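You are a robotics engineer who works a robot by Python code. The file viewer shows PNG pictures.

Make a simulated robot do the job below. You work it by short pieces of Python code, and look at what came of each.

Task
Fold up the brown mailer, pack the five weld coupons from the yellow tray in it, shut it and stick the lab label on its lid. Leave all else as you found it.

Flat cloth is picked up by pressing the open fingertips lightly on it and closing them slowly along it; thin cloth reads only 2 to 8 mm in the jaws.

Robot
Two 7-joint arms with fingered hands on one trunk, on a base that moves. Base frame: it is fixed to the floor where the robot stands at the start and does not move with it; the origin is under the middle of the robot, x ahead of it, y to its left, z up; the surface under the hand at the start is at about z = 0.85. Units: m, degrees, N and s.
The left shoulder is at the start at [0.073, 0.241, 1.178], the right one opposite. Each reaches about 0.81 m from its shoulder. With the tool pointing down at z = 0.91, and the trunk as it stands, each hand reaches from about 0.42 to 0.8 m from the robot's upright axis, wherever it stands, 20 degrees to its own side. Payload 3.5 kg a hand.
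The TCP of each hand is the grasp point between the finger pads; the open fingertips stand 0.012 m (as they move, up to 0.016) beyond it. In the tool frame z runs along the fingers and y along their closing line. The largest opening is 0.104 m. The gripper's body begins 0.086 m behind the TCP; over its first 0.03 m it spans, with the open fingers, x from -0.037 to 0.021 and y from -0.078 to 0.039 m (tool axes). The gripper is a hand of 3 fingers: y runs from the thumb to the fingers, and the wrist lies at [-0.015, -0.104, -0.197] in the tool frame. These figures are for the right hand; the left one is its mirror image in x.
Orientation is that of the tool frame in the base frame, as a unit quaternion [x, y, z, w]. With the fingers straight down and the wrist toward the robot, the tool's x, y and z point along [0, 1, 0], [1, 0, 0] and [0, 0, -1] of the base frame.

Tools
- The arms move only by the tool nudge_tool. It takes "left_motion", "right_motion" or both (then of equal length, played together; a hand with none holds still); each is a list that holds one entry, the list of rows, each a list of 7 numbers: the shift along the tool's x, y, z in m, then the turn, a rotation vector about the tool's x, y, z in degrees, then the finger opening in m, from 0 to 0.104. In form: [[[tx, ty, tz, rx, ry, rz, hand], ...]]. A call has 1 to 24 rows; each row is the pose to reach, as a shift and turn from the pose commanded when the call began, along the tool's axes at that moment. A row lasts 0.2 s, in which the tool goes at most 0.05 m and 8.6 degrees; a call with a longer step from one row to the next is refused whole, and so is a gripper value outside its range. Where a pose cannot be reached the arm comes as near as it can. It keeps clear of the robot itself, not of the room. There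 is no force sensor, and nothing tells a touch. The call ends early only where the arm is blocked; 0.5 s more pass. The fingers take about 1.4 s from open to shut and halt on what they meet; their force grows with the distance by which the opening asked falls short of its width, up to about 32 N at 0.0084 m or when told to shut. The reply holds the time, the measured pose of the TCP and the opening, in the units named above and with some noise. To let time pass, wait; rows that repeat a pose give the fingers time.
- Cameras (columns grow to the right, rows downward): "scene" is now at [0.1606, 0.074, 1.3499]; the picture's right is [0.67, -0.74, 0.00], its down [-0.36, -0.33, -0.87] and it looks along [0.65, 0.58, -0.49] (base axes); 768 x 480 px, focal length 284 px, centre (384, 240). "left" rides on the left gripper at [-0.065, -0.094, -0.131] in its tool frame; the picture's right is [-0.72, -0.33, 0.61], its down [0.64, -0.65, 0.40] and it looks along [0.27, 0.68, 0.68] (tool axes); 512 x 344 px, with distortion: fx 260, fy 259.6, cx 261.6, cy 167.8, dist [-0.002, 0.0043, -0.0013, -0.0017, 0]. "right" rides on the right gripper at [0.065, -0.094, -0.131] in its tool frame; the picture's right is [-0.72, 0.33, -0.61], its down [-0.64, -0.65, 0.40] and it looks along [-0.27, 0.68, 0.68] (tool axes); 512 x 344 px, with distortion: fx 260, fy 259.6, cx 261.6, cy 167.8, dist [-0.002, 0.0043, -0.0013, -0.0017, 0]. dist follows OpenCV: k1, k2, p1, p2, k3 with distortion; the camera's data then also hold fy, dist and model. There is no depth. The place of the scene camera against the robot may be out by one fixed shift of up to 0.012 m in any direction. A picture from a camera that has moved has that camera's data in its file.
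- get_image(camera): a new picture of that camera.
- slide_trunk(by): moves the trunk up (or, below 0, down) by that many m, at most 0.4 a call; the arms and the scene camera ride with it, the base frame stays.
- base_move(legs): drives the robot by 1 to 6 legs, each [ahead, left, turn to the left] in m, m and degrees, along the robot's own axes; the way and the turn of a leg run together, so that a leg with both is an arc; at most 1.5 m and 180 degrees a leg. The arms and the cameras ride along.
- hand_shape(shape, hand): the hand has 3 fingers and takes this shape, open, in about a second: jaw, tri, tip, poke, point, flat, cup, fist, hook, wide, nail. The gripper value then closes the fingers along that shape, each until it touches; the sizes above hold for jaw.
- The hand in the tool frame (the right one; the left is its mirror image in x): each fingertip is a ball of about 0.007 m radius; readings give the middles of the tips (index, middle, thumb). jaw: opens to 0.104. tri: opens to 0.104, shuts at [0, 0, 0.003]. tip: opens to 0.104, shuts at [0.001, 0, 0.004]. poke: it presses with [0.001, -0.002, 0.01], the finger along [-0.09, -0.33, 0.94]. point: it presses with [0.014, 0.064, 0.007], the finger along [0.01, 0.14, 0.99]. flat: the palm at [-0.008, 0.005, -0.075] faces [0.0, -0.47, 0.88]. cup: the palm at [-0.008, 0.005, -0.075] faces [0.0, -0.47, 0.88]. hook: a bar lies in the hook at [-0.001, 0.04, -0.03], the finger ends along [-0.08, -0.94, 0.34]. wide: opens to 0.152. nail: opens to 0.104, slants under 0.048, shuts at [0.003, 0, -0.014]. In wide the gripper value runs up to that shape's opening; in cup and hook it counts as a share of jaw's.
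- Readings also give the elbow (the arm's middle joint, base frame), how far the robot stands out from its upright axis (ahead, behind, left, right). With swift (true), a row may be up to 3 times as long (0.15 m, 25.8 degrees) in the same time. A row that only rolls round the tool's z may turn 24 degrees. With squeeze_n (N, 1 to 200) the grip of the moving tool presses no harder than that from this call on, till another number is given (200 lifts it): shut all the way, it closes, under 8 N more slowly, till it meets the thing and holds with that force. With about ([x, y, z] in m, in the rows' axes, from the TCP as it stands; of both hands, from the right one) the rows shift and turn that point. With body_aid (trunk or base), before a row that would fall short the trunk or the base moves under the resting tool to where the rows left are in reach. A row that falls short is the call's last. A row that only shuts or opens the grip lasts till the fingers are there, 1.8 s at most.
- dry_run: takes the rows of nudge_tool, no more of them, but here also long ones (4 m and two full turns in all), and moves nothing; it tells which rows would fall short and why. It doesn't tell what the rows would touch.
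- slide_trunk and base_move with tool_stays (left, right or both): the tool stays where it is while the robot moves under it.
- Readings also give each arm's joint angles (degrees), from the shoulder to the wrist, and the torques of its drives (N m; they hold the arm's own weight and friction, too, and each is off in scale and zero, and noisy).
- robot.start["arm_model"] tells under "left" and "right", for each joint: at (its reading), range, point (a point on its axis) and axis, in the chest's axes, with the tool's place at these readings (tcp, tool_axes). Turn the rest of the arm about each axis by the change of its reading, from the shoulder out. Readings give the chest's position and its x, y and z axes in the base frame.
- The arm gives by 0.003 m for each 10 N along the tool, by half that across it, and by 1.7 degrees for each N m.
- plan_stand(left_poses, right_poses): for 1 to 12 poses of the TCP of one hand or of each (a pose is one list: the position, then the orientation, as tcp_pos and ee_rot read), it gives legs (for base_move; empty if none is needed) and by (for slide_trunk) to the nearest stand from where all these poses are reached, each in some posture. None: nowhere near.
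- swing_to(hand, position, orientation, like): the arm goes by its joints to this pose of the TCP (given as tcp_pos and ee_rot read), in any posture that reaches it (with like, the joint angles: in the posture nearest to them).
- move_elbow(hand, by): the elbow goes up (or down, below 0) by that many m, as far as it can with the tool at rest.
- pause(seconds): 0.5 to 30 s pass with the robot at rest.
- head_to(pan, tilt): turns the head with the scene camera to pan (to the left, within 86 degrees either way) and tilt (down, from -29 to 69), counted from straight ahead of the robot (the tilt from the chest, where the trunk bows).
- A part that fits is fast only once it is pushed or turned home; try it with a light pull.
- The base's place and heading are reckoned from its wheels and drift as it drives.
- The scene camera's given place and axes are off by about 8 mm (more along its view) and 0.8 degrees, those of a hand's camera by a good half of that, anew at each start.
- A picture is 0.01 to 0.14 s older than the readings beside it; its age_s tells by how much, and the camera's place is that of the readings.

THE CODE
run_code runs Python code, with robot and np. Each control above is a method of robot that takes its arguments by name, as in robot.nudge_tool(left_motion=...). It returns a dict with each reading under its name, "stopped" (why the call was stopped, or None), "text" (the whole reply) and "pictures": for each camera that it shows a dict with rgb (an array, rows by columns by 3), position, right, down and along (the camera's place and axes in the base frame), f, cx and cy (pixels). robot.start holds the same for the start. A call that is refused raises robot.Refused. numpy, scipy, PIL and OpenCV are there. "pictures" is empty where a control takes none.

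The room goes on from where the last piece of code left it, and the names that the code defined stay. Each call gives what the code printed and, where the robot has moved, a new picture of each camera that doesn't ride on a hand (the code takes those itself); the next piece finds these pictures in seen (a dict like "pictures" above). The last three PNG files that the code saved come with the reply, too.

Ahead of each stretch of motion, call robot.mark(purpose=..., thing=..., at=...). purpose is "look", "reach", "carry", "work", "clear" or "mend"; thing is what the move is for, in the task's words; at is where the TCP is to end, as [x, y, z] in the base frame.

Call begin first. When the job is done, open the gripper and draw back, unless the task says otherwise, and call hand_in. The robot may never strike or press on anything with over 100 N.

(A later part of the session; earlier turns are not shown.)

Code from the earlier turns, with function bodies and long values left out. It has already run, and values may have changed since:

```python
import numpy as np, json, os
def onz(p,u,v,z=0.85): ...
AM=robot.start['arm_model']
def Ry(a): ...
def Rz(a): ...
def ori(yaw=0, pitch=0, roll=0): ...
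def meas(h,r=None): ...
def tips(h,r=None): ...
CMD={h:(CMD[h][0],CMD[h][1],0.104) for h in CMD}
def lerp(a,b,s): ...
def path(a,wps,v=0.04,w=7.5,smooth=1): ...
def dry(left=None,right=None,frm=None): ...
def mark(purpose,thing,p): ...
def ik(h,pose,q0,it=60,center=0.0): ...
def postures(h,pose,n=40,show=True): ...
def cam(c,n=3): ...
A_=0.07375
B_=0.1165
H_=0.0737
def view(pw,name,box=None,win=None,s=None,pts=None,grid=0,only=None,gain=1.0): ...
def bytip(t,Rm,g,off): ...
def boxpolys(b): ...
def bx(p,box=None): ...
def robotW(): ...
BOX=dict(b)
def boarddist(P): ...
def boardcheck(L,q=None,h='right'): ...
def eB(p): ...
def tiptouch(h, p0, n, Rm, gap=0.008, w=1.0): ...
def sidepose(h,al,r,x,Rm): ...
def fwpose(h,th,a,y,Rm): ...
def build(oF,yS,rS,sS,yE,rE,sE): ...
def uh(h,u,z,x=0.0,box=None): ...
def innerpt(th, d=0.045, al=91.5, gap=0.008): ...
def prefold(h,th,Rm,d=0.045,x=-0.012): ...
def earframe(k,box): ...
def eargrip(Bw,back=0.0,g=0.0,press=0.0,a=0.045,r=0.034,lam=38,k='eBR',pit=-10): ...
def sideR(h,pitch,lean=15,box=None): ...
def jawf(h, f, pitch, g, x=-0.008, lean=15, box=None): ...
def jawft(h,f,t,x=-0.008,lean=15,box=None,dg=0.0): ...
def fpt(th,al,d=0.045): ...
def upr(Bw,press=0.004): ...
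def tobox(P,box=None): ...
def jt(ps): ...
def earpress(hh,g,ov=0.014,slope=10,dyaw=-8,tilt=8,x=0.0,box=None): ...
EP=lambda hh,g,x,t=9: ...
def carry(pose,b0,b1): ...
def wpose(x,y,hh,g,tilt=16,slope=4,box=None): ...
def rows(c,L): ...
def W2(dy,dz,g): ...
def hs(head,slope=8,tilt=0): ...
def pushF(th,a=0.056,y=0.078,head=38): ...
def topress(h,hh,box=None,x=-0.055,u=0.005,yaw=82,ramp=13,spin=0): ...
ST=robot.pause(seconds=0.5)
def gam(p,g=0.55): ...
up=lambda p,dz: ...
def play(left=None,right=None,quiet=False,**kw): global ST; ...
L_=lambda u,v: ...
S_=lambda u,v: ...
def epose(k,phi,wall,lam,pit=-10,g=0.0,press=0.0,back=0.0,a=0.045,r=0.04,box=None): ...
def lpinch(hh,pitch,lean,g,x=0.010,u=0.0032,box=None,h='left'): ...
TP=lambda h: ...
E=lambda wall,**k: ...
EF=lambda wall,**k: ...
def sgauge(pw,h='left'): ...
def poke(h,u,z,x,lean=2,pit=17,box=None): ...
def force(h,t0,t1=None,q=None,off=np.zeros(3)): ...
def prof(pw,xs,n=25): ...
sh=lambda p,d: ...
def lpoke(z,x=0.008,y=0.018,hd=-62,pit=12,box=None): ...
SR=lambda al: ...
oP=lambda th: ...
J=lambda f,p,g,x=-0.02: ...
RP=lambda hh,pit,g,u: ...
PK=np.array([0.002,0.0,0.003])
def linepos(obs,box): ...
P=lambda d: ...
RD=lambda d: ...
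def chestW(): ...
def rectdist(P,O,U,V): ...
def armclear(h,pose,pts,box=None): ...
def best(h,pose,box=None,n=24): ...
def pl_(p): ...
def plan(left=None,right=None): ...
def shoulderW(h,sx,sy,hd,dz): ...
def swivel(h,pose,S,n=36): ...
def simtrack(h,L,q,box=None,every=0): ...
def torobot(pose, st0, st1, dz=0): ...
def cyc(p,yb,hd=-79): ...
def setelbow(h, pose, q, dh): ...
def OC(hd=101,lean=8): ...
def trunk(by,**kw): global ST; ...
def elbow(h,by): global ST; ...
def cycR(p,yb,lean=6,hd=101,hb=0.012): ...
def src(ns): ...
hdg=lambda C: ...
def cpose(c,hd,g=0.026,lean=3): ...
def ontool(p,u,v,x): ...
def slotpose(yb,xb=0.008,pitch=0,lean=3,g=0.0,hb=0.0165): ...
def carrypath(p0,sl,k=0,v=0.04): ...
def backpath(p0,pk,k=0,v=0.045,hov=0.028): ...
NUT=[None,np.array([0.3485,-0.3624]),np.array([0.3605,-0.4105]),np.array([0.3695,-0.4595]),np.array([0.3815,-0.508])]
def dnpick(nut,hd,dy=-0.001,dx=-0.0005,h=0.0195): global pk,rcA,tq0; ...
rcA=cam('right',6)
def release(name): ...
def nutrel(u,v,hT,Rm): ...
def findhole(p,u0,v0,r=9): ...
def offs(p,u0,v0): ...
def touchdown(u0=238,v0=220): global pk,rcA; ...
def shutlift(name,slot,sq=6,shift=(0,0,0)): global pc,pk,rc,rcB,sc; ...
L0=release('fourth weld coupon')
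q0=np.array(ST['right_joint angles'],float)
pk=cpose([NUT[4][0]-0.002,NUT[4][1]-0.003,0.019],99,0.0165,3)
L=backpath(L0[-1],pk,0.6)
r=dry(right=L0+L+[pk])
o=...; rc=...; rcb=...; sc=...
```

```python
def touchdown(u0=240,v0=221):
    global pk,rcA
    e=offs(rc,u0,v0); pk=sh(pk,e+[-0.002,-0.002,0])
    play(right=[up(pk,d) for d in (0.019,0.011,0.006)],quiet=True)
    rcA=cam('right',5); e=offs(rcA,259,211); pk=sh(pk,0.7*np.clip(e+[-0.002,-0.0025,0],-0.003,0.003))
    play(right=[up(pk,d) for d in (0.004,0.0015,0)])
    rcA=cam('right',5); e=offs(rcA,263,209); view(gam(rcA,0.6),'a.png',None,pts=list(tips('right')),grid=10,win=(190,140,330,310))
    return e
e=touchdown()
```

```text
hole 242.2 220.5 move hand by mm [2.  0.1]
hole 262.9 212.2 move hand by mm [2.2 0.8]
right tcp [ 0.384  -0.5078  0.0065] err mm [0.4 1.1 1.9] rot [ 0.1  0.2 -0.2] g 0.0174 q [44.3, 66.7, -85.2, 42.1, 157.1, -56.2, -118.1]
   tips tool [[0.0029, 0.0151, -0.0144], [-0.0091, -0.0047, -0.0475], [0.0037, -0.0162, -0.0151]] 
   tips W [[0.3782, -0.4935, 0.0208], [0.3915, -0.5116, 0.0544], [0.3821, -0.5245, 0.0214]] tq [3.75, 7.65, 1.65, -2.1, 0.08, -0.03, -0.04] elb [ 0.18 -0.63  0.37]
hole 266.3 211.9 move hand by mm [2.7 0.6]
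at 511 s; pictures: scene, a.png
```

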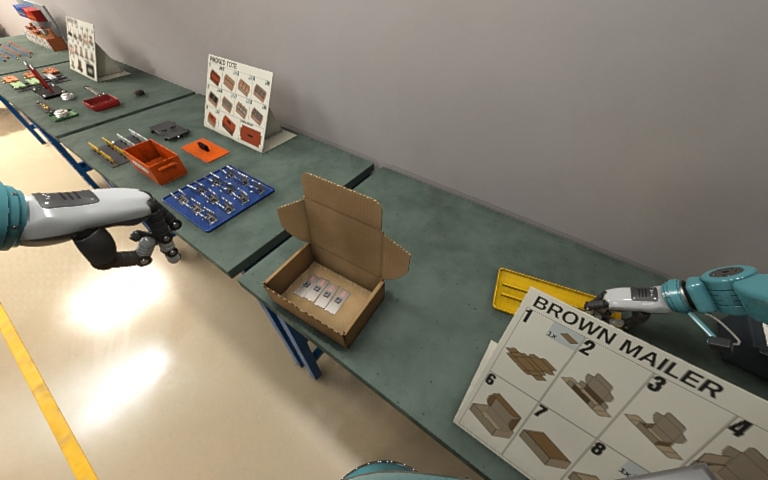

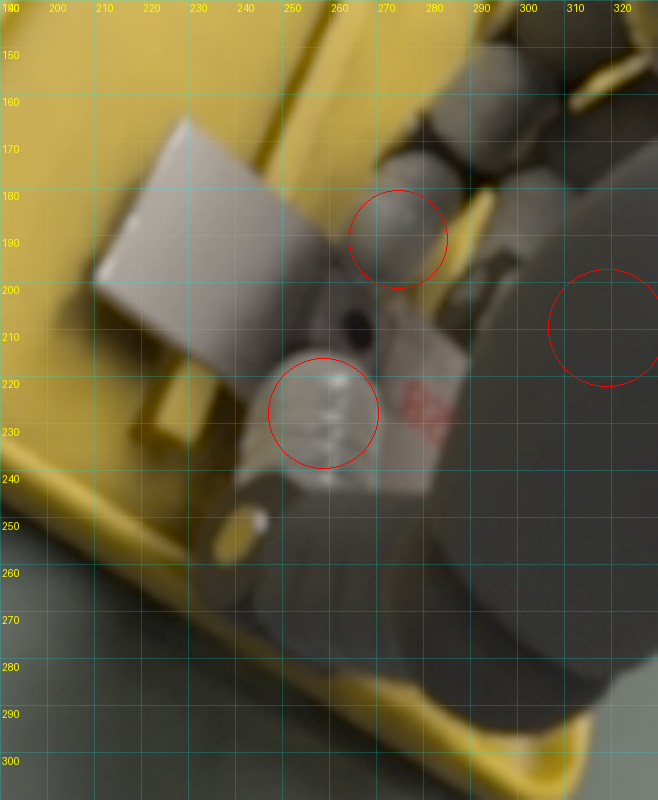

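```python
c4b=tobox(onz(rcb,*findhole(rcb,464/1100*512,486/1100*512,4),0.011)); print(c4b)
print('right wall inner top',tobox(onz(rcb,95/1100*512,520/1100*512,0.075)),tobox(onz(rcb,470/1100*512,735/1100*512,0.075)))
sl=slotpose(-0.0545,xb=0.005,pitch=-11,lean=0,hb=0.0192)
ok=shutlift('fifth weld coupon',sl); print(ok)
def carrypath5(p0,sl,k=0.6,v=0.04):
    ob=slotpose(0,lean=0)[1]; g=p0[2]; oc=p0[1]; p=p0[0]
    way=[(np.array([p[0],p[1],0.07]),oc,g),(np.array([p[0]-0.02,p[1]+0.045,0.165+0.02*k]),oc,g),(np.array([0.18,-0.215-0.06*k,0.21+0.04*k]),lerp((p,oc,g),(p,ob,g),0.6)[1],g),(bx([-0.008,-0.16,0.185]),ob,g),(sl[0]+[-0.004,0.0,0.11],sl[1],g),(sl[0]+[0,0.009,0.06],sl[1],g),(sl[0]+[0,0.007,0.028],sl[1],g)]
    return path(p0,way,v=v,smooth=2)+[sh(sl,[0,a,d]) for a,d in ((0.004,0.017),(0.001,0.009),(0,0.003),(0,0))]
L=carrypath5(CMD['right'],sl); q0=np.array(ST['right_joint angles'],float)
print(len(L),simtrack('right',L,q0,BOX,2))
```

```text
[ 0.00615279 -0.02163946  0.011     ]
right wall inner top [-0.07203186 -0.10529473  0.075     ] [ 0.01379001 -0.10453896  0.075     ]
g 0.0113 [[0.3783, -0.4962, 0.0205], [0.3823, -0.5215, 0.0228]] 0.025712448347055557
right tcp [ 0.3819 -0.5075  0.033 ] err mm [-1.8  1.5 -1.3] rot [ 0.1  0.  -0.1] g 0.0088 q [40.1, 72.5, -74.3, 51.8, 147.8, -55.0, -111.0]
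   tips tool [[0.0047, 0.0116, -0.0149], [-0.0094, -0.0016, -0.0589], [0.0021, -0.0124, -0.0148]] 
   tips W [[0.3747, -0.4969, 0.0477], [0.3884, -0.5082, 0.0923], [0.381, -0.5202, 0.0476]] tq [5.43, 8.96, 3.69, -1.34, 0.55, -0.5, 0.04] elb [ 0.18 -0.65  0.39]
True
    0 [ 0.38 -0.5   0.07] [  43   78  -75   61  145  -54 -105] elb [ 0.17 -0.67  0.42] 0.092 0.408 0.0001
    2 [ 0.37 -0.48  0.14] [ 50  87 -73  77 136 -53 -90] elb [ 0.16 -0.69  0.46] 0.121 0.379 0.0
    4 [ 0.34 -0.44  0.18] [ 54  91 -71  92 127 -51 -74] elb [ 0.15 -0.7   0.47] 0.102 0.328 0.0
    6 [ 0.29 -0.38  0.2 ] [ 55  91 -69 106 115 -46 -54] elb [ 0.16 -0.7   0.47] 0.073 0.26 0.0
    8 [ 0.25 -0.33  0.21] [ 57  86 -67 116 100 -46 -32] elb [ 0.17 -0.69  0.46] 0.051 0.193 0.0
    10 [ 0.2  -0.28  0.23] [ 60  78 -66 124  86 -50 -11] elb [ 0.19 -0.66  0.44] 0.039 0.128 0.0
    12 [ 0.16 -0.22  0.22] [ 62  67 -67 127  72 -56   7] elb [ 0.21 -0.6   0.42] 0.076 0.068 0.0
    14 [ 0.11 -0.17  0.2 ] [ 62  53 -71 126  59 -61  21] elb [ 0.21 -0.54  0.38] 0.074 0.03 0.0
    16 [ 0.07 -0.11  0.18] [ 61  39 -74 119  50 -64  28] elb [ 0.2  -0.47  0.35] 0.044 0.043 0.0
    18 [ 0.06 -0.06  0.15] [ 63  26 -77 103  51 -66  24] elb [ 0.18 -0.41  0.35] 0.029 0.042 0.0
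    20 [ 0.06 -0.02  0.11] [ 64  14 -79  82  55 -64  17] elb [ 0.15 -0.35  0.34] 0.025 0.024 0.0
    22 [ 0.07 -0.    0.06] [ 61   9 -81  71  54 -57  12] elb [ 0.13 -0.34  0.32] 0.015 0.011 0.0
    24 [ 0.07 -0.    0.02] [ 58   7 -82  64  53 -52   9] elb [ 0.12 -0.34  0.31] 0.01 0.013 0.0002
    26 [ 0.07 -0.01  0.01] [ 56   7 -82  62  53 -50   8] elb [ 0.11 -0.34  0.3 ] 0.008 0.013 0.0001
    27 [ 0.07 -0.01  0.  ] [ 56   7 -82  62  53 -50   8] elb [ 0.11 -0.34  0.3 ] 0.009 0.014 0.0
28 (array([ 56.26837114,   6.91817434, -82.40920728,  61.75824178,  52.63537963, -49.78470061,   8.07149226]), {'err': 0.0, 'mg': 16.813, 'bd': 0.008, 'ld': 0.011, 'q4': 60.813})
at 514 s; pictures: scene, r0.png, r.png
```

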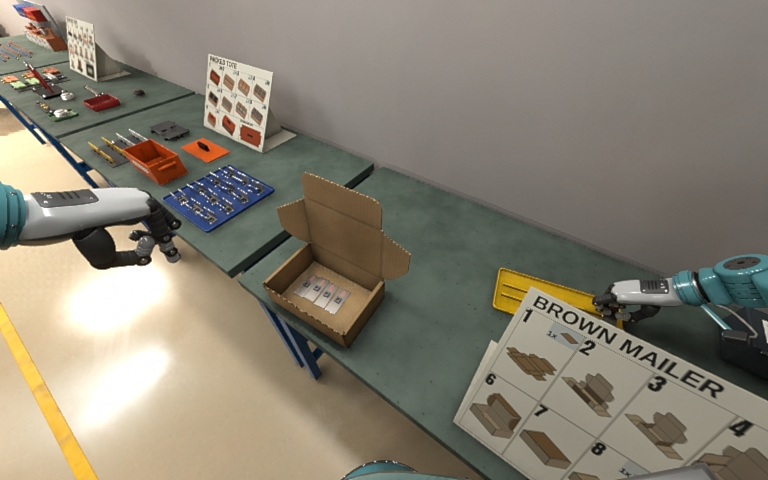

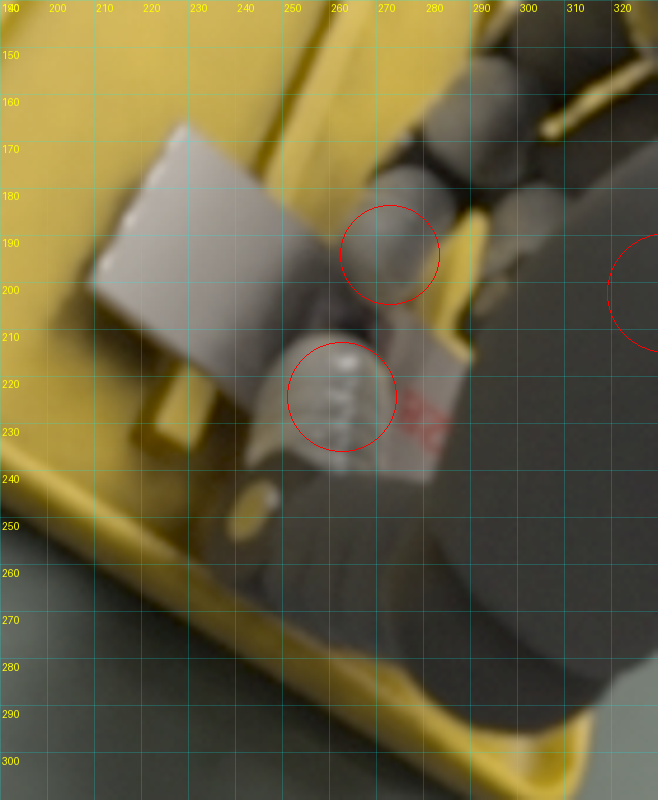

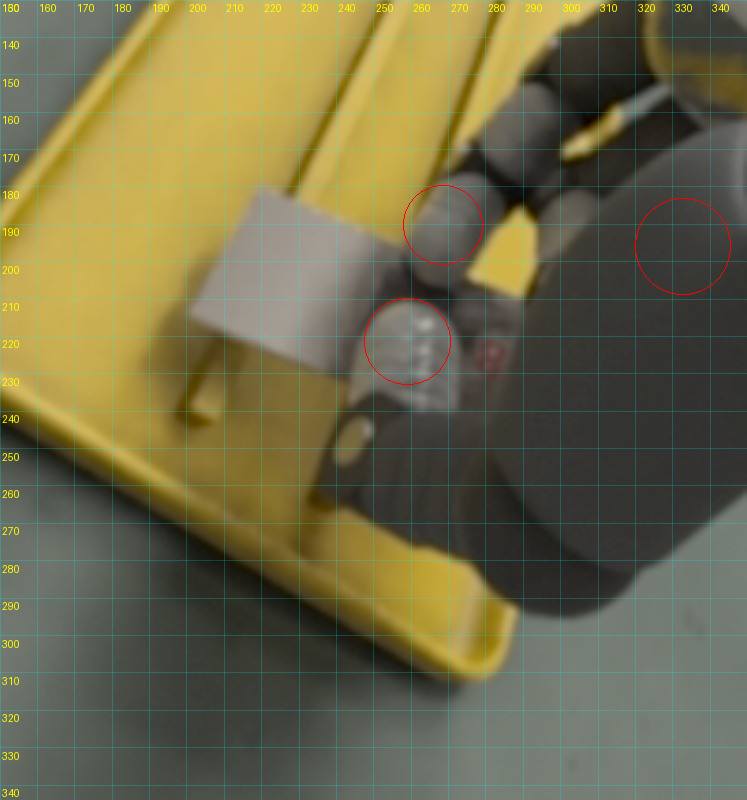

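```python
play(right=L[:17])
if meas('right')[2]>0.004:
    elbow('right',0.085); q0=np.array(ST['right_joint angles'],float); q,o=simtrack('right',L[17:],q0,BOX,2); print(o)
    if o['bd']>=0.025 and meas('right')[2]>0.004:
        play(right=L[17:])
rc=cam('right',6); sc=cam('scene',6)
view(gam(rc,0.6),'r.png',BOX,pts=list(tips('right')))
view(gam(sc,0.6),'s.png',BOX,win=(240,150,560,400),pts=list(tips('right')))
```

```text
right tcp [ 0.0682 -0.1135  0.1828] err mm [-1.3  0.1  0.7] rot [-0.1  0.4 -0.1] g 0.0085 q [57.3, 37.9, -69.0, 119.3, 49.7, -66.9, 25.3]
   tips tool [[0.0031, 0.011, -0.0135], [-0.0094, -0.0016, -0.0589], [0.0034, -0.0126, -0.0146]] 
   tips W [[0.0645, -0.1027, 0.1963], [0.0781, -0.1144, 0.2416], [0.0658, -0.1263, 0.1974]] tq [7.85, 1.51, 5.64, 3.55, -0.19, 0.78, 0.05] elb [ 0.2  -0.47  0.34]
elbow None [80.2, 40.4, -96.2, 119.3, 51.9, -51.3, 39.5] [ 0.224 -0.46   0.423]
    0 [ 0.06 -0.09  0.17] [ 80  33 -97 111  54 -53  38] elb [ 0.21 -0.42  0.42] 0.092 0.045 0.0
    2 [ 0.06 -0.04  0.13] [ 79  20 -99  92  62 -52  31] elb [ 0.19 -0.36  0.41] 0.091 0.037 0.0
    4 [ 0.07 -0.01  0.09] [  76   11 -100   75   66  -49   22] elb [ 0.16 -0.33  0.39] 0.07 0.015 0.0
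    6 [ 0.07 -0.    0.03] [  70    7 -101   65   66  -43   17] elb [ 0.13 -0.32  0.36] 0.045 0.009 0.0
    8 [ 0.07 -0.01  0.01] [  68    7 -102   63   65  -41   17] elb [ 0.13 -0.32  0.35] 0.037 0.01 0.0001
    10 [ 0.07 -0.01  0.  ] [  67    6 -102   61   65  -40   16] elb [ 0.13 -0.32  0.34] 0.034 0.01 0.0
{'err': 0.0, 'mg': 29.16, 'bd': 0.034, 'ld': 0.008, 'q4': 61.113}
right tcp [ 0.0681 -0.0076  0.0063] err mm [-0.2  0.5  1.6] rot [0.7 0.2 0.1] g 0.0084 q [66.2, 6.7, -100.8, 61.9, 64.0, -40.3, 15.8]
   tips tool [[0.0023, 0.0103, -0.0133], [-0.0094, -0.0016, -0.0589], [0.0034, -0.0126, -0.0146]] 
   tips W [[0.0649, 0.0048, 0.0175], [0.077, 0.0021, 0.0645], [0.0654, -0.0176, 0.0229]] tq [9.17, -0.43, 3.95, 1.41, 0.01, 0.15, 0.02] elb [ 0.13 -0.32  0.34]
at 522 s; pictures: scene, r.png, s.png
```

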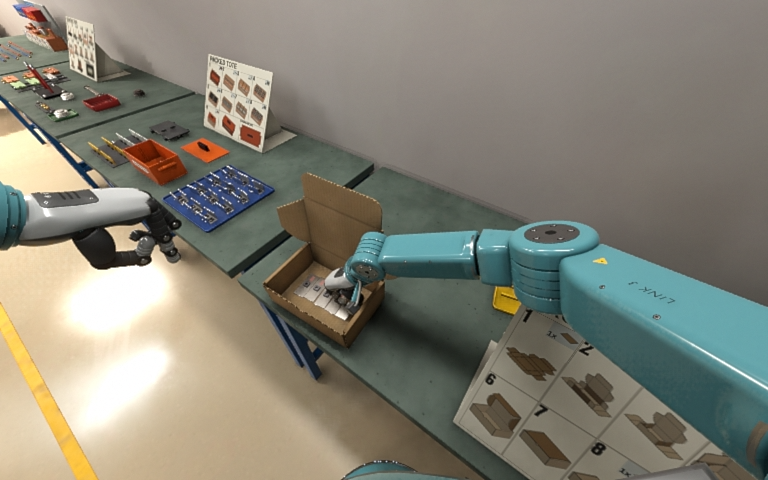

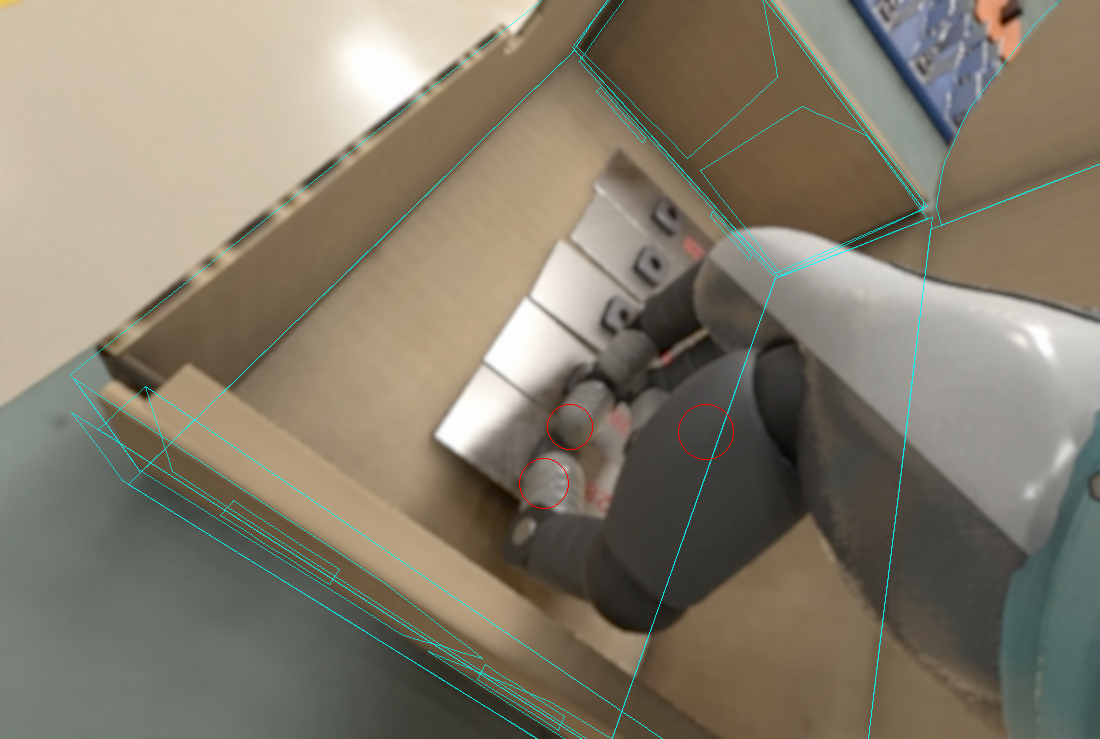

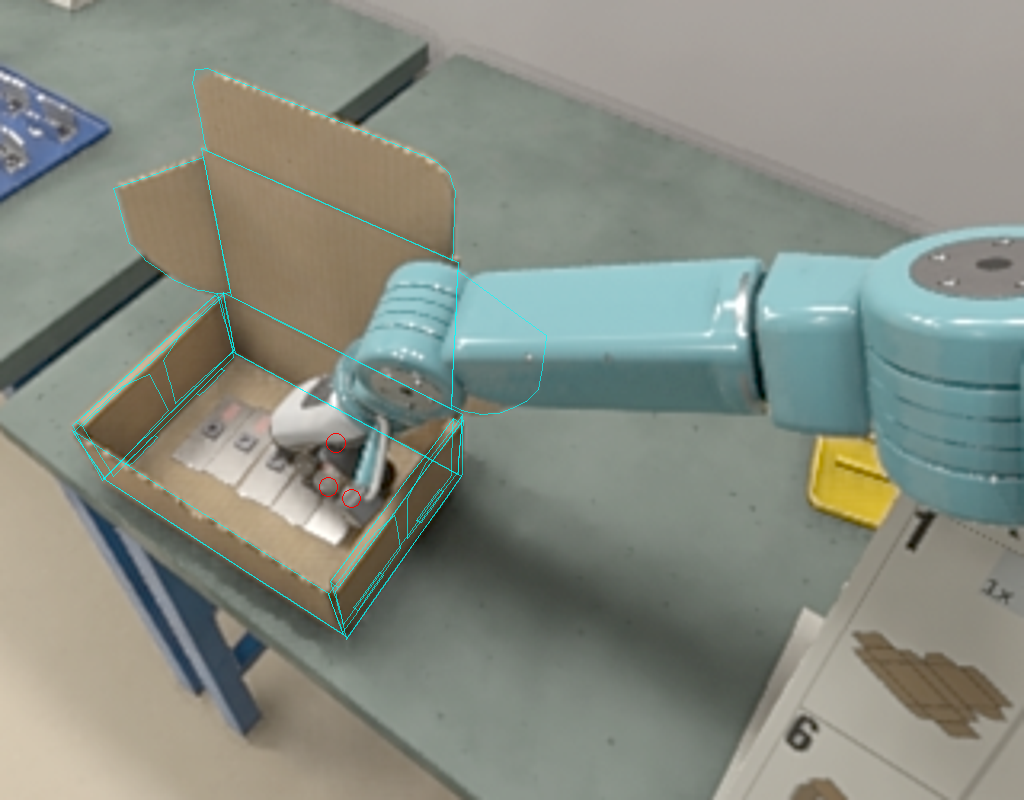

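```python
src(['_bp','poke','lpoke','topress','bytip','plan','torobot','chestW','track','fk','rows'])
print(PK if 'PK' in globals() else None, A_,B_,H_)
P=boxpolys(dict(BOX,x=0,y=0,yaw=0,B=90,lid=0,dR=0))
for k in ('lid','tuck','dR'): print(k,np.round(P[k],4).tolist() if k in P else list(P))
```

```text
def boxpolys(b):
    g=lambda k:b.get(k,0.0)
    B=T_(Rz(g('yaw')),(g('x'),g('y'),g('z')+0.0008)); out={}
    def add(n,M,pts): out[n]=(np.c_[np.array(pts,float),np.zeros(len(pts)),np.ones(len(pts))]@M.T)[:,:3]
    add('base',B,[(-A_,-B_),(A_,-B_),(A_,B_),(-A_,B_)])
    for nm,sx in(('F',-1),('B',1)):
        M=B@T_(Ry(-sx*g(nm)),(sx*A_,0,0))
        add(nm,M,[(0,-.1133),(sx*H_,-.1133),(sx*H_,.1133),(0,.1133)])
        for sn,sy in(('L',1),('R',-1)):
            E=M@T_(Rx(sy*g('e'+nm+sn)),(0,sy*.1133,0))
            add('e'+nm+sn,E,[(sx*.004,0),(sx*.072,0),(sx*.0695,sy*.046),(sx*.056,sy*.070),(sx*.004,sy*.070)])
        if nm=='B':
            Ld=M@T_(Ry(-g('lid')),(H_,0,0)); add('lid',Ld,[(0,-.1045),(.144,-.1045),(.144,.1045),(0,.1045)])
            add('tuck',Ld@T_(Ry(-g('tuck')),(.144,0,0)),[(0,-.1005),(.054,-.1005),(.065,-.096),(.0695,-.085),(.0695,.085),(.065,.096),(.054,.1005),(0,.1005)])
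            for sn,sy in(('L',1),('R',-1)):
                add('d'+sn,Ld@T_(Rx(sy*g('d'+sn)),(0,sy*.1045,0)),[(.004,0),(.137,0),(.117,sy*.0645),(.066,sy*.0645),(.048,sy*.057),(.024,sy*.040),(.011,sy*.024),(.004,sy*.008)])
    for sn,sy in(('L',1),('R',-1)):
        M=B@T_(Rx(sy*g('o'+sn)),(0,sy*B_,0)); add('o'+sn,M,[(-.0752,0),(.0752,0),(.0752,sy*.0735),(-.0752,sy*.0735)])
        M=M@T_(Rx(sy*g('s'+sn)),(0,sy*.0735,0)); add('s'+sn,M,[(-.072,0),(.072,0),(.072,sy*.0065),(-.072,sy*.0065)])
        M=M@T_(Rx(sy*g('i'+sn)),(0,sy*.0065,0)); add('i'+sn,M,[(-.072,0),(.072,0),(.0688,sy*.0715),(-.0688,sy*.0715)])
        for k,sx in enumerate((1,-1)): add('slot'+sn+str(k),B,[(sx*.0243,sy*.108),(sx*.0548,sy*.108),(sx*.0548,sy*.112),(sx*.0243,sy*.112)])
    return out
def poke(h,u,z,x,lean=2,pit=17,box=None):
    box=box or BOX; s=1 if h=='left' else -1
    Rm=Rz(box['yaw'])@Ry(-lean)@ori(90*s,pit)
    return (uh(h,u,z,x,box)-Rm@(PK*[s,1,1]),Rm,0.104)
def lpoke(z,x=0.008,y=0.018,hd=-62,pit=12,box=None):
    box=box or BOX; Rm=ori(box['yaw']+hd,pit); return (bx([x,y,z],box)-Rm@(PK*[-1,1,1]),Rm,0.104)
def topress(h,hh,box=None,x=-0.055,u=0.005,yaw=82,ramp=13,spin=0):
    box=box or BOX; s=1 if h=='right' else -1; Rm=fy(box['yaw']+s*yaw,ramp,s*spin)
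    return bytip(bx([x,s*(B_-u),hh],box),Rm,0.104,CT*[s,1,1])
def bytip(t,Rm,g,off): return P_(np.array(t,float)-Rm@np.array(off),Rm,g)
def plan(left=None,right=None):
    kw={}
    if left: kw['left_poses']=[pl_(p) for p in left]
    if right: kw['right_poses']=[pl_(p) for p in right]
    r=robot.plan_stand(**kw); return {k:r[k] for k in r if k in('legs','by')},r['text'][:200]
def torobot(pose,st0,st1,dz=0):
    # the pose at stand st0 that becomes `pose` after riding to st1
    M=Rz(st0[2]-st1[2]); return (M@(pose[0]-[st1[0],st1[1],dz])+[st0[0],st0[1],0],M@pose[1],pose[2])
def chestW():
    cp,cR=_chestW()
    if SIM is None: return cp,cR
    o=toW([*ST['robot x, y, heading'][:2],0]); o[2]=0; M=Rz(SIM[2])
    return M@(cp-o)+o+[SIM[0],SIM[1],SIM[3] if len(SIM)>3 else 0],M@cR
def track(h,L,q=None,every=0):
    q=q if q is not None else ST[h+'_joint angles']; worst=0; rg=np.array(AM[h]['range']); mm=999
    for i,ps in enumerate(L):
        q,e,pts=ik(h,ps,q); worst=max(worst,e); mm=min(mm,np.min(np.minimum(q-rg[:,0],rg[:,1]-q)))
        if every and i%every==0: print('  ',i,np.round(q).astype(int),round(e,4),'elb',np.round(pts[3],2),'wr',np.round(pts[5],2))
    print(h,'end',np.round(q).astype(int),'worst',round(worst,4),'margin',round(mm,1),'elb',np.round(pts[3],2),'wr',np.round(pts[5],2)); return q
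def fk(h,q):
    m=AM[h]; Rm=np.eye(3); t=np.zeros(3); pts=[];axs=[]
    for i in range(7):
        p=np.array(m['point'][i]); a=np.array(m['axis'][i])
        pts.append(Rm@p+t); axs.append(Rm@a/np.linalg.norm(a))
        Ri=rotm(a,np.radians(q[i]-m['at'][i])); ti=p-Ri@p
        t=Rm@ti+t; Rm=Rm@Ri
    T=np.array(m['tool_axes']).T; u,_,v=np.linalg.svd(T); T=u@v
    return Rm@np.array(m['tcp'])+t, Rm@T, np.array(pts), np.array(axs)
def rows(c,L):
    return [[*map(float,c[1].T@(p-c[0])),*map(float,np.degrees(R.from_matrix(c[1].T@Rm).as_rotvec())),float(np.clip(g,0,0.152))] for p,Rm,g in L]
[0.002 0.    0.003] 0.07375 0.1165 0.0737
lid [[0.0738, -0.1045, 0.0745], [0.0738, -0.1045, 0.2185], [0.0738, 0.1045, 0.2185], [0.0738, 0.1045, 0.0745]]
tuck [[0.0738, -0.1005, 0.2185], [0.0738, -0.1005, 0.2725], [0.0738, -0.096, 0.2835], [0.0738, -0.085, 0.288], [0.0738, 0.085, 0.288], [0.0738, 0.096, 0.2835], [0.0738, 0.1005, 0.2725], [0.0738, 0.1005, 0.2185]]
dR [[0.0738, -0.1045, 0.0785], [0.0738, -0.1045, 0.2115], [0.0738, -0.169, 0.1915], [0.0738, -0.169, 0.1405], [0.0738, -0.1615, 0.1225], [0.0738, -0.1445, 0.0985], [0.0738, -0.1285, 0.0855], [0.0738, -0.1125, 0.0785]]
at 522 s; pictures: none, as the robot has not moved
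```

```python
RB=0.0084
def lidfr(th,box=None,B=88):
    Hb=np.array([A_+H_*np.cos(np.radians(B)),0,0.0008+H_*np.sin(np.radians(B))]); t=np.radians(th)
    return Hb,np.array([-np.sin(t),0,np.cos(t)]),np.array([-np.cos(t),0,-np.sin(t)])
def flapball(h,th,d,s=0.1,u=0.047,off=0,box=None,B=88):
    Hb,es,en=lidfr(th,box,B); sy=1 if h=='left' else -1; Y=np.array([0,sy,0.]); d=np.radians(d)
    return bx(Hb+s*es+(0.1045+u*np.cos(d))*Y+u*np.sin(d)*en+(RB+off)*(-np.cos(d)*en+np.sin(d)*Y),box)
def tuckball(th,t,r=0.055,y=0,off=0,box=None,B=88):
    Hb,es,en=lidfr(th,box,B); t=np.radians(t)
    return bx(Hb+0.144*es+r*(np.cos(t)*es+np.sin(t)*en)+(RB+off)*(np.sin(t)*es-np.cos(t)*en)+[0,y,0],box)
def shake(h,psi,gam_=25,rho=0,box=None):
    # fingers heading psi toward the middle, tilted down by gam_, palm facing inward, rolled palm-down by rho
    box=box or BOX; s=1 if h=='right' else -1
    z=Rz(s*psi)@Ry(gam_)@np.array([1.,0,0]); y0=Rz(s*psi)@np.array([0,-s,0.]); upv=Rz(s*psi)@Ry(gam_)@np.array([0,0,1.])
    y=y0*np.cos(np.radians(rho))+upv*np.sin(np.radians(rho))
    return Rz(box['yaw'])@np.c_[np.cross(y,z),y,z]
def pt(h,c,Rm): return bytip(c,Rm,0.104,PK*[1 if h=='right' else -1,1,1])
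x0,y0,h0=robotW(); print(x0,y0,h0,ST['trunk travel left (down, up)'],CMD['left'][2])
def best(h,pose,box=BOX,n=25):
    out=postures(h,pose,n,show=False); rg=np.array(AM[h]['range']); res=[]
    for q,el in out:
        _,_,pts=ik(h,pose,q); res.append((round(float(np.min(np.minimum(q-rg[:,0],rg[:,1]-q)))),np.round(q).astype(int).tolist(),np.round(el,2).tolist(),round(float(armclear(h,pose,pts)[0]),3)))
    return sorted(res,reverse=True)
for st in [(-0.42,0.01,4,0)]:
    SIM=(st[0]-x0,st[1]-y0,st[2]-h0,st[3])
    for nm,h,pose in [('R0','right',pt('right',flapball('right',0,0),shake('right',68,25,15))),('R100','right',pt('right',flapball('right',50,100),shake('right',45,25,15))),
                      ('L45','left',pt('left',flapball('left',0,45),shake('left',52,25,15))),('L100','left',pt('left',flapball('left',50,100),shake('left',45,25,15))),
                      ('press','left',lpoke(0.005,x=-0.02,y=0.03,hd=-45,pit=10)),
                      ('stop','left',pt('left',bx([0.086,0.04,0.05]),ori(-70,20))),
                      ('tuck0','right',pt('right',tuckball(50,0),ori(25,10))),('tuck1','right',pt('right',tuckball(55,108),ori(25,60)))]:
        print(nm,np.round(pose[0],3)); [print('    ',r_) for r_ in best(h,pose)[:3]]
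SIM=None
```

```text
-0.2589565727976125 -0.35066203071496244 43.31 [-0.426, 0.328] 0.104
R0 [ 0.151 -0.102  0.174]
     (55, [27, 41, -42, 89, 55, -5, 54], [-0.24, -0.4, 0.27], 0.092)
     (37, [14, 14, -4, 89, 68, -34, 10], [-0.28, -0.29, 0.2], 0.092)
     (28, [28, 42, -45, 89, -136, 4, -113], [-0.24, -0.4, 0.27], 0.092)
R100 [ 0.031 -0.063  0.102]
     (38, [0, 29, -44, 106, 119, 38, -31], [-0.35, -0.35, 0.21], 0.193)
     (26, [-14, 3, -15, 106, -37, -12, 99], [-0.43, -0.24, 0.18], 0.193)
     (25, [-1, 27, -42, 106, -61, -36, 147], [-0.36, -0.35, 0.2], 0.193)
L45 [0.094 0.197 0.174]
     (38, [12, 35, -35, 106, -22, -25, 121], [-0.35, 0.42, 0.23], 0.501)
     (25, [1, 2, -1, 106, 31, -29, 34], [-0.39, 0.26, 0.18], 0.501)
     (14, [2, -5, 5, 106, -144, 33, -158], [-0.38, 0.23, 0.18], 0.501)
L100 [0.016 0.152 0.102]
     (38, [0, 28, -43, 106, 119, 36, -32], [-0.41, 0.38, 0.21], 0.458)
     (27, [-14, 4, -15, 106, -36, -12, 99], [-0.47, 0.26, 0.18], 0.458)
     (25, [-1, 27, -41, 106, -61, -35, 147], [-0.41, 0.37, 0.2], 0.458)
press [0.036 0.077 0.008]
     (47, [33, 24, -61, 86, 31, -36, 9], [-0.26, 0.36, 0.24], 0.382)
     (24, [13, 1, -21, 86, 27, -53, -32], [-0.33, 0.25, 0.19], 0.382)
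     (14, [79, 19, -133, 86, -12, -24, 111], [-0.13, 0.35, 0.39], 0.382)
stop [0.142 0.095 0.053]
     (26, [69, 9, -113, 28, -3, 45, 74], [-0.14, 0.29, 0.35], 0.408)
     (26, [59, 9, -67, 28, 124, -50, -93], [-0.15, 0.29, 0.32], 0.408)
     (26, [54, 5, -39, 28, 95, -57, -90], [-0.16, 0.28, 0.31], 0.408)
tuck0 [-0.013  0.04   0.212]
     (20, [42, 18, -60, 124, 11, -93, 50], [-0.17, -0.28, 0.26], 0.229)
     (4, [8, -19, -28, 124, -17, -90, -4], [-0.33, -0.11, 0.2], 0.365)
     (0, [53, 22, -71, 124, -164, 90, -119], [-0.14, -0.3, 0.3], 0.221)
tuck1 [-0.01   0.04   0.108]
     (48, [18, 25, -76, 96, -88, -54, 112], [-0.28, -0.32, 0.21], 0.279)
     (45, [8, 22, -62, 96, 83, 44, -67], [-0.32, -0.31, 0.19], 0.294)
     (31, [-8, 8, -38, 96, 52, 23, -52], [-0.4, -0.26, 0.18], 0.31)
at 522 s; pictures: none, as the robot has not moved
```

```python
HS=np.array([[0.002,0,0.003,.0073],[0.003,0.006,-0.014,.008],[0.005,0.017,-0.038,.009],[0.008,0.023,-0.062,.01],[0.01,0.028,-0.085,.013],
 [-0.009,-0.003,-0.046,.008],[-0.01,0.012,-0.038,.008],[-0.012,0.031,-0.042,.01],[-0.013,0.028,-0.085,.013],
 [0.0066,-0.003,-0.0406,.0085],[0.003,-0.027,-0.043,.01],[0,-0.04,-0.068,.016],[-0.003,-0.04,-0.10,.025],
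 [-0.005,0,-0.1,.028],[-0.008,-0.04,-0.13,.033],[-0.012,-0.075,-0.165,.04],[-0.015,-0.104,-0.197,.05],[0.065,-0.094,-0.131,.028]])
def spheres(h,pose,S=None):
    S=HS if S is None else S; return pose[0]+(S[:,:3]*[1 if h=='right' else -1,1,1])@pose[1].T,S[:,3]
def polydist(X,P):
    n=np.cross(P[1]-P[0],P[2]-P[0]); n/=np.linalg.norm(n); Q=np.roll(P,-1,0); E=Q-P
    D=X[:,None]-P[None]; t=np.clip((D*E).sum(2)/(E*E).sum(1),0,1); de=np.linalg.norm(D-t[...,None]*E,axis=2).min(1)
    cr=np.cross(E[None],D)@n; ins=(cr>=0).all(1)|(cr<=0).all(1)
    return np.where(ins,np.abs(D[:,0]@n),de)
PAN=('F','B','lid','tuck','dL','dR','oL','oR','iL','iR')
def hclear(h,pose,polys,skip=1,S=None,who=False):
    X,r_=spheres(h,pose,S); X=X[skip:]; r_=r_[skip:]
    D={k:polydist(X,polys[k])-r_-0.0012 for k in PAN}; D['bench']=np.where(X[:,0]>-0.036-r_,X[:,2]-r_,9)
    k=min(D,key=lambda k:D[k].min())
    return (round(float(D[k].min()),4),k,int(D[k].argmin())+skip) if who else float(D[k].min())
def cfg(th,dL,dR,t=0,box=None,B=88): return dict(box or BOX,B=B,lid=th+90-B,dL=dL,dR=dR,tuck=t)
FAX=np.array([-0.09,-0.33,0.94]); DORS=np.array([0,0.94,0.33])
def side(h,Rm,push): 
    v=Rm.T@push*[1 if h=='right' else -1,1,1]; return float(v@DORS),float(v@FAX)
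STAND=(-0.43,0.01,4); SIM=(STAND[0]-x0,STAND[1]-y0,STAND[2]-h0,0)
seq=[(-2,0),(0,30),(0,60),(0,100),(25,100),(54,100)]
PP=[boxpolys(cfg(th,max(d,43),d)) for th,d in seq]
res=[]
for psi in (35,45,55,65,75):
  for gm in (15,25,35,45,55):
    for rho in (0,15,30,45,60):
        Rm=shake('right',psi,gm,rho); cl=[];ds=[];ps=[]
        for (th,d),P in zip(seq,PP):
            c=flapball('right',th,d); p=pt('right',c,Rm); ps.append(p); cl.append(hclear('right',p,P,2))
            push=(c-flapball('right',th,d,off=0.01))/0.01; ds.append(side('right',Rm,push)[0])
        if min(cl[2:])>0.004 and max(ds)<0.3:
            q=np.array([35,40,-60,90,55,-30,30.]); Q=[]
            for p in ps: q,e,pts=ik('right',p,q); Q.append(q)
            Q=np.array(Q); res.append((psi,gm,rho,np.round(cl,3).tolist(),round(max(ds),2),np.round(Q[:,5]).tolist(),np.round(Q[:,4]).tolist()))
for r_ in res: print(r_)
SIM=None
```

```text
4.0, -7.0, -12.0, -19.0, -28.0])
(45, 15, 0, [0.013, 0.012, 0.018, 0.031, 0.026, 0.022], -0.28, [-24.0, -24.0, -24.0, -24.0, -17.0, -6.0], [7.0, 6.0, 3.0, -1.0, -1.0, -0.0])
(45, 15, 15, [0.011, 0.012, 0.018, 0.031, 0.028, 0.016], -0.21, [-10.0, -10.0, -11.0, -11.0, -4.0, 7.0], [17.0, 16.0, 14.0, 10.0, 11.0, 12.0])
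(45, 15, 30, [0.01, 0.013, 0.018, 0.031, 0.029, 0.011], -0.09, [5.0, 4.0, 3.0, 3.0, 9.0, 21.0], [27.0, 26.0, 24.0, 22.0, 22.0, 22.0])
(45, 15, 45, [0.009, 0.013, 0.018, 0.031, 0.029, 0.007], 0.05, [21.0, 19.0, 18.0, 16.0, 22.0, 33.0], [32.0, 32.0, 32.0, 30.0, 29.0, 27.0])
(45, 15, 60, [0.01, 0.011, 0.019, 0.031, 0.03, 0.006], 0.21, [35.0, 33.0, 32.0, 29.0, 35.0, 45.0], [36.0, 38.0, 38.0, 38.0, 37.0, 34.0])
(45, 25, 0, [0.011, 0.01, 0.016, 0.028, 0.025, 0.025], -0.29, [-38.0, -39.0, -40.0, -40.0, -33.0, -22.0], [-4.0, -5.0, -8.0, -14.0, -17.0, -20.0])
(45, 25, 15, [0.009, 0.01, 0.016, 0.029, 0.026, 0.024], -0.19, [-24.0, -25.0, -26.0, -26.0, -19.0, -8.0], [1.0, 0.0, -3.0, -8.0, -9.0, -11.0])
(45, 25, 30, [0.009, 0.01, 0.016, 0.029, 0.028, 0.018], -0.05, [-11.0, -12.0, -13.0, -14.0, -7.0, 3.0], [11.0, 9.0, 7.0, 3.0, 2.0, 2.0])
(45, 25, 45, [0.009, 0.01, 0.016, 0.029, 0.028, 0.014], 0.11, [3.0, 1.0, -0.0, -2.0, 4.0, 14.0], [21.0, 20.0, 19.0, 16.0, 15.0, 14.0])
(45, 25, 60, [0.009, 0.011, 0.016, 0.029, 0.026, 0.013], 0.29, [17.0, 15.0, 13.0, 10.0, 15.0, 25.0], [30.0, 30.0, 30.0, 28.0, 27.0, 25.0])
(45, 35, 0, [0.009, 0.009, 0.014, 0.025, 0.024, 0.02], -0.32, [-53.0, -54.0, -56.0, -57.0, -52.0, -42.0], [-6.0, -8.0, -11.0, -17.0, -21.0, -27.0])
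(45, 35, 15, [0.009, 0.009, 0.014, 0.026, 0.025, 0.02], -0.19, [-39.0, -41.0, -42.0, -43.0, -37.0, -26.0], [-4.0, -6.0, -9.0, -15.0, -19.0, -25.0])
(45, 35, 30, [0.009, 0.009, 0.014, 0.026, 0.025, 0.021], -0.02, [-26.0, -27.0, -29.0, -30.0, -24.0, -13.0], [2.0, 0.0, -3.0, -8.0, -12.0, -16.0])
(45, 35, 45, [0.009, 0.009, 0.014, 0.026, 0.024, 0.019], 0.16, [-13.0, -15.0, -16.0, -19.0, -13.0, -3.0], [12.0, 10.0, 7.0, 3.0, -0.0, -3.0])
(45, 45, 0, [0.009, 0.009, 0.014, 0.023, 0.022, 0.015], -0.35, [-66.0, -69.0, -71.0, -73.0, -70.0, -61.0], [-4.0, -6.0, -9.0, -14.0, -19.0, -25.0])
(45, 45, 15, [0.01, 0.009, 0.013, 0.024, 0.022, 0.015], -0.19, [-53.0, -56.0, -58.0, -60.0, -56.0, -47.0], [-3.0, -5.0, -8.0, -13.0, -19.0, -26.0])
(45, 45, 30, [0.01, 0.009, 0.013, 0.024, 0.021, 0.016], -0.0, [-40.0, -42.0, -45.0, -47.0, -43.0, -33.0], [2.0, -1.0, -4.0, -9.0, -16.0, -23.0])
(45, 45, 45, [0.01, 0.009, 0.013, 0.024, 0.019, 0.013], 0.2, [-27.0, -29.0, -32.0, -35.0, -30.0, -20.0], [9.0, 7.0, 3.0, -2.0, -8.0, -14.0])
(45, 55, 0, [0.01, 0.011, 0.014, 0.021, 0.018, 0.007], -0.38, [-78.0, -81.0, -84.0, -86.0, -85.0, -77.0], [-2.0, -3.0, -6.0, -10.0, -14.0, -19.0])
(45, 55, 15, [0.01, 0.011, 0.014, 0.021, 0.018, 0.009], -0.2, [-66.0, -69.0, -72.0, -75.0, -72.0, -65.0], [1.0, -1.0, -4.0, -8.0, -14.0, -21.0])
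(45, 55, 30, [0.01, 0.011, 0.013, 0.021, 0.016, 0.01], 0.0, [-53.0, -56.0, -59.0, -62.0, -60.0, -52.0], [5.0, 3.0, -0.0, -5.0, -11.0, -19.0])
(45, 55, 45, [0.011, 0.01, 0.013, 0.02, 0.013, 0.008], 0.22, [-40.0, -43.0, -46.0, -50.0, -47.0, -39.0], [13.0, 10.0, 6.0, 1.0, -6.0, -14.0])
(55, 15, 0, [0.013, 0.013, 0.021, 0.034, 0.03, 0.023], -0.11, [-22.0, -23.0, -24.0, -25.0, -18.0, -7.0], [28.0, 26.0, 23.0, 17.0, 18.0, 19.0])
(55, 15, 15, [0.012, 0.013, 0.021, 0.034, 0.032, 0.018], -0.04, [-5.0, -7.0, -9.0, -11.0, -4.0, 9.0], [43.0, 41.0, 38.0, 34.0, 35.0, 37.0])
(55, 15, 30, [0.011, 0.014, 0.021, 0.034, 0.033, 0.013], 0.07, [18.0, 17.0, 14.0, 11.0, 19.0, 31.0], [59.0, 61.0, 62.0, 62.0, 60.0, 55.0])
(55, 15, 45, [0.009, 0.014, 0.021, 0.035, 0.033, 0.011], 0.19, [37.0, 37.0, 36.0, 34.0, 39.0, 48.0], [59.0, 62.0, 64.0, 67.0, 64.0, 59.0])
(55, 25, 0, [0.011, 0.011, 0.019, 0.031, 0.029, 0.027], -0.13, [-34.0, -35.0, -37.0, -38.0, -33.0, -22.0], [15.0, 13.0, 9.0, 3.0, 1.0, -2.0])
(55, 25, 15, [0.01, 0.011, 0.019, 0.032, 0.03, 0.025], -0.02, [-20.0, -21.0, -23.0, -25.0, -19.0, -8.0], [24.0, 22.0, 18.0, 13.0, 12.0, 11.0])
(55, 25, 30, [0.009, 0.011, 0.019, 0.032, 0.031, 0.02], 0.11, [-4.0, -6.0, -8.0, -11.0, -5.0, 6.0], [39.0, 36.0, 33.0, 29.0, 28.0, 29.0])
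(55, 25, 45, [0.009, 0.011, 0.019, 0.032, 0.029, 0.018], 0.26, [18.0, 16.0, 13.0, 7.0, 14.0, 26.0], [55.0, 57.0, 59.0, 60.0, 58.0, 54.0])
(55, 35, 0, [0.01, 0.01, 0.017, 0.028, 0.027, 0.023], -0.15, [-47.0, -49.0, -51.0, -53.0, -48.0, -38.0], [10.0, 8.0, 5.0, -1.0, -6.0, -12.0])
(55, 35, 15, [0.01, 0.009, 0.017, 0.029, 0.027, 0.023], -0.01, [-33.0, -34.0, -36.0, -39.0, -34.0, -23.0], [15.0, 12.0, 8.0, 3.0, -2.0, -6.0])
(55, 35, 30, [0.01, 0.009, 0.016, 0.029, 0.026, 0.023], 0.15, [-18.0, -20.0, -23.0, -26.0, -21.0, -10.0], [25.0, 22.0, 18.0, 13.0, 10.0, 7.0])
(55, 45, 0, [0.01, 0.01, 0.016, 0.026, 0.023, 0.017], -0.19, [-59.0, -61.0, -64.0, -67.0, -63.0, -55.0], [9.0, 8.0, 4.0, -1.0, -6.0, -13.0])
(55, 45, 15, [0.01, 0.01, 0.016, 0.026, 0.024, 0.017], -0.02, [-45.0, -48.0, -50.0, -53.0, -49.0, -40.0], [13.0, 10.0, 6.0, 1.0, -5.0, -12.0])
(55, 45, 30, [0.011, 0.009, 0.015, 0.025, 0.021, 0.018], 0.17, [-31.0, -34.0, -36.0, -40.0, -36.0, -26.0], [20.0, 16.0, 12.0, 7.0, 1.0, -5.0])
(55, 55, 0, [0.01, 0.012, 0.016, 0.023, 0.019, 0.011], -0.23, [-70.0, -73.0, -76.0, -79.0, -77.0, -70.0], [10.0, 8.0, 6.0, 1.0, -4.0, -10.0])
(55, 55, 15, [0.011, 0.012, 0.016, 0.023, 0.018, 0.011], -0.03, [-58.0, -60.0, -63.0, -67.0, -64.0, -56.0], [14.0, 12.0, 8.0, 3.0, -2.0, -10.0])
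(55, 55, 30, [0.011, 0.011, 0.015, 0.021, 0.015, 0.011], 0.18, [-44.0, -46.0, -49.0, -53.0, -51.0, -43.0], [20.0, 17.0, 13.0, 8.0, 1.0, -7.0])
(65, 15, 0, [0.012, 0.015, 0.025, 0.037, 0.034, 0.026], 0.06, [-15.0, -17.0, -20.0, -23.0, -16.0, -4.0], [55.0, 50.0, 45.0, 37.0, 38.0, 42.0])
(65, 15, 15, [0.013, 0.015, 0.024, 0.037, 0.036, 0.021], 0.13, [19.0, 19.0, 19.0, 20.0, 24.0, 29.0], [79.0, 86.0, 93.0, 104.0, 94.0, 78.0])
(65, 15, 30, [0.012, 0.016, 0.024, 0.037, 0.035, 0.018], 0.23, [36.0, 36.0, 35.0, 34.0, 39.0, 46.0], [69.0, 73.0, 76.0, 82.0, 79.0, 73.0])
(65, 25, 0, [0.01, 0.013, 0.022, 0.034, 0.033, 0.03], 0.05, [-27.0, -29.0, -31.0, -34.0, -29.0, -19.0], [36.0, 32.0, 28.0, 21.0, 18.0, 17.0])
(65, 25, 15, [0.01, 0.013, 0.022, 0.034, 0.033, 0.027], 0.15, [-11.0, -14.0, -17.0, -21.0, -15.0, -4.0], [54.0, 49.0, 43.0, 36.0, 35.0, 37.0])
(65, 25, 30, [0.011, 0.013, 0.022, 0.033, 0.031, 0.024], 0.28, [20.0, 19.0, 18.0, 17.0, 21.0, 27.0], [73.0, 79.0, 87.0, 100.0, 91.0, 76.0])
(65, 35, 0, [0.009, 0.012, 0.02, 0.031, 0.029, 0.025], 0.02, [-39.0, -41.0, -43.0, -46.0, -42.0, -33.0], [28.0, 25.0, 21.0, 15.0, 10.0, 5.0])
(65, 35, 15, [0.009, 0.011, 0.02, 0.031, 0.029, 0.025], 0.16, [-24.0, -26.0, -29.0, -33.0, -28.0, -19.0], [37.0, 33.0, 28.0, 21.0, 17.0, 15.0])
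(65, 45, 0, [0.009, 0.012, 0.018, 0.027, 0.024, 0.019], -0.02, [-51.0, -53.0, -56.0, -59.0, -56.0, -48.0], [24.0, 22.0, 18.0, 13.0, 7.0, 0.0])
(65, 45, 15, [0.009, 0.011, 0.018, 0.026, 0.023, 0.019], 0.16, [-36.0, -38.0, -41.0, -45.0, -42.0, -33.0], [31.0, 27.0, 22.0, 16.0, 10.0, 4.0])
(65, 55, 0, [0.011, 0.013, 0.017, 0.024, 0.019, 0.012], -0.06, [-62.0, -65.0, -68.0, -71.0, -69.0, -62.0], [22.0, 20.0, 17.0, 13.0, 7.0, 0.0])
(65, 55, 15, [0.011, 0.012, 0.018, 0.021, 0.017, 0.013], 0.14, [-49.0, -51.0, -54.0, -58.0, -55.0, -48.0], [28.0, 25.0, 21.0, 16.0, 10.0, 2.0])
(75, 15, 0, [0.012, 0.018, 0.028, 0.038, 0.037, 0.029], 0.24, [-14.0, -9.0, -0.0, 13.0, 14.0, 17.0], [114.0, 113.0, 111.0, 118.0, 107.0, 81.0])
(75, 25, 0, [0.01, 0.016, 0.025, 0.035, 0.034, 0.032], 0.22, [-16.0, -17.0, -21.0, -25.0, -21.0, -12.0], [70.0, 59.0, 50.0, 41.0, 37.0, 36.0])
(75, 35, 0, [0.009, 0.014, 0.022, 0.031, 0.03, 0.027], 0.19, [-30.0, -31.0, -33.0, -37.0, -34.0, -26.0], [51.0, 45.0, 39.0, 32.0, 26.0, 21.0])
(75, 45, 0, [0.009, 0.014, 0.02, 0.027, 0.024, 0.02], 0.15, [-43.0, -44.0, -46.0, -50.0, -47.0, -40.0], [42.0, 38.0, 34.0, 27.0, 21.0, 15.0])
(75, 55, 0, [0.011, 0.014, 0.019, 0.022, 0.018, 0.014], 0.11, [-54.0, -56.0, -59.0, -62.0, -60.0, -53.0], [36.0, 33.0, 30.0, 25.0, 19.0, 12.0])
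at 522 s; pictures: none, as the robot has not moved
```

```python
so=(CMD['right'][0],CMD['right'][1],0.015)
hv=(np.array([0.09,-0.13,0.32]),OC(85,0),0.015)
L=[sh(so,[0,0.001,0.001]),sh(so,[0,0.001,0.001]),sh(so,[0,0.003,0.008]),sh(so,[0,0.008,0.035]),sh(so,[-0.002,0.008,0.075])]
L+=path(L[-1],[(bx([-0.01,-0.1,0.19]),lerp(so,hv,0.5)[1],0.015),hv],v=0.045)
q,o=simtrack('right',L,np.array(ST['right_joint angles'],float),BOX,2); print(o)
r=dry(right=L)
if 'every row' in r['text']:
    mark('clear','fifth weld coupon',hv[0]); play(right=L)
    sc=cam('scene',6); view(gam(sc,0.7),'s.png',BOX,win=(240,150,460,360))
    view(gam(sc,0.7),'t.png',None,win=(440,240,700,400))
```

```text
0 [ 0.07 -0.01  0.01] [  66    6 -101   61   64  -41   15] elb [ 0.13 -0.32  0.34] 0.031 0.01 0.0001
    2 [ 0.07 -0.01  0.01] [  67    6 -101   62   65  -42   16] elb [ 0.13 -0.32  0.34] 0.034 0.01 0.0001
    4 [ 0.07 -0.    0.08] [ 74  10 -99  73  66 -49  21] elb [ 0.15 -0.32  0.38] 0.062 0.012 0.0
    6 [ 0.06 -0.04  0.15] [ 81  21 -97  96  60 -55  37] elb [ 0.19 -0.36  0.42] 0.099 0.047 0.0
    8 [ 0.06 -0.07  0.22] [ 87  30 -93 112  60 -61  44] elb [ 0.21 -0.4   0.45] 0.135 0.051 0.0
    10 [ 0.08 -0.11  0.29] [ 93  40 -88 122  66 -65  45] elb [ 0.23 -0.45  0.48] 0.163 0.044 0.0
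    11 [ 0.09 -0.13  0.32] [ 96  45 -86 126  71 -66  44] elb [ 0.23 -0.48  0.5 ] 0.174 0.043 0.0
{'err': 0.0, 'mg': 18.377, 'bd': 0.031, 'ld': 0.009, 'q4': 61.133}
every row is in reach
right fingertips at the last pose, as now bent (base frame): [[0.288, 0.498, 1.185], [0.303, 0.49, 1.23], [0.295, 0.476, 1.186]]
right tcp [ 0.0898 -0.1297  0.3212] err mm [-0.2  0.3  1.2] rot [ 0.1 -0.  -0.1] g 0.0153 q [95.6, 45.1, -85.3, 125.9, 70.5, -66.1, 44.2]
   tips tool [[0.0028, 0.0145, -0.0146], [-0.0101, -0.0044, -0.0478], [0.0023, -0.0161, -0.0154]] 
   tips W [[0.0883, -0.115, 0.3358], [0.0995, -0.1351, 0.369], [0.0861, -0.1456, 0.3366]] tq [8.78, -0.39, 5.83, -1.39, -0.18, 0.41, 0.02] elb [ 0.23 -0.48  0.49]
at 525 s; pictures: scene, s.png, t.png
```

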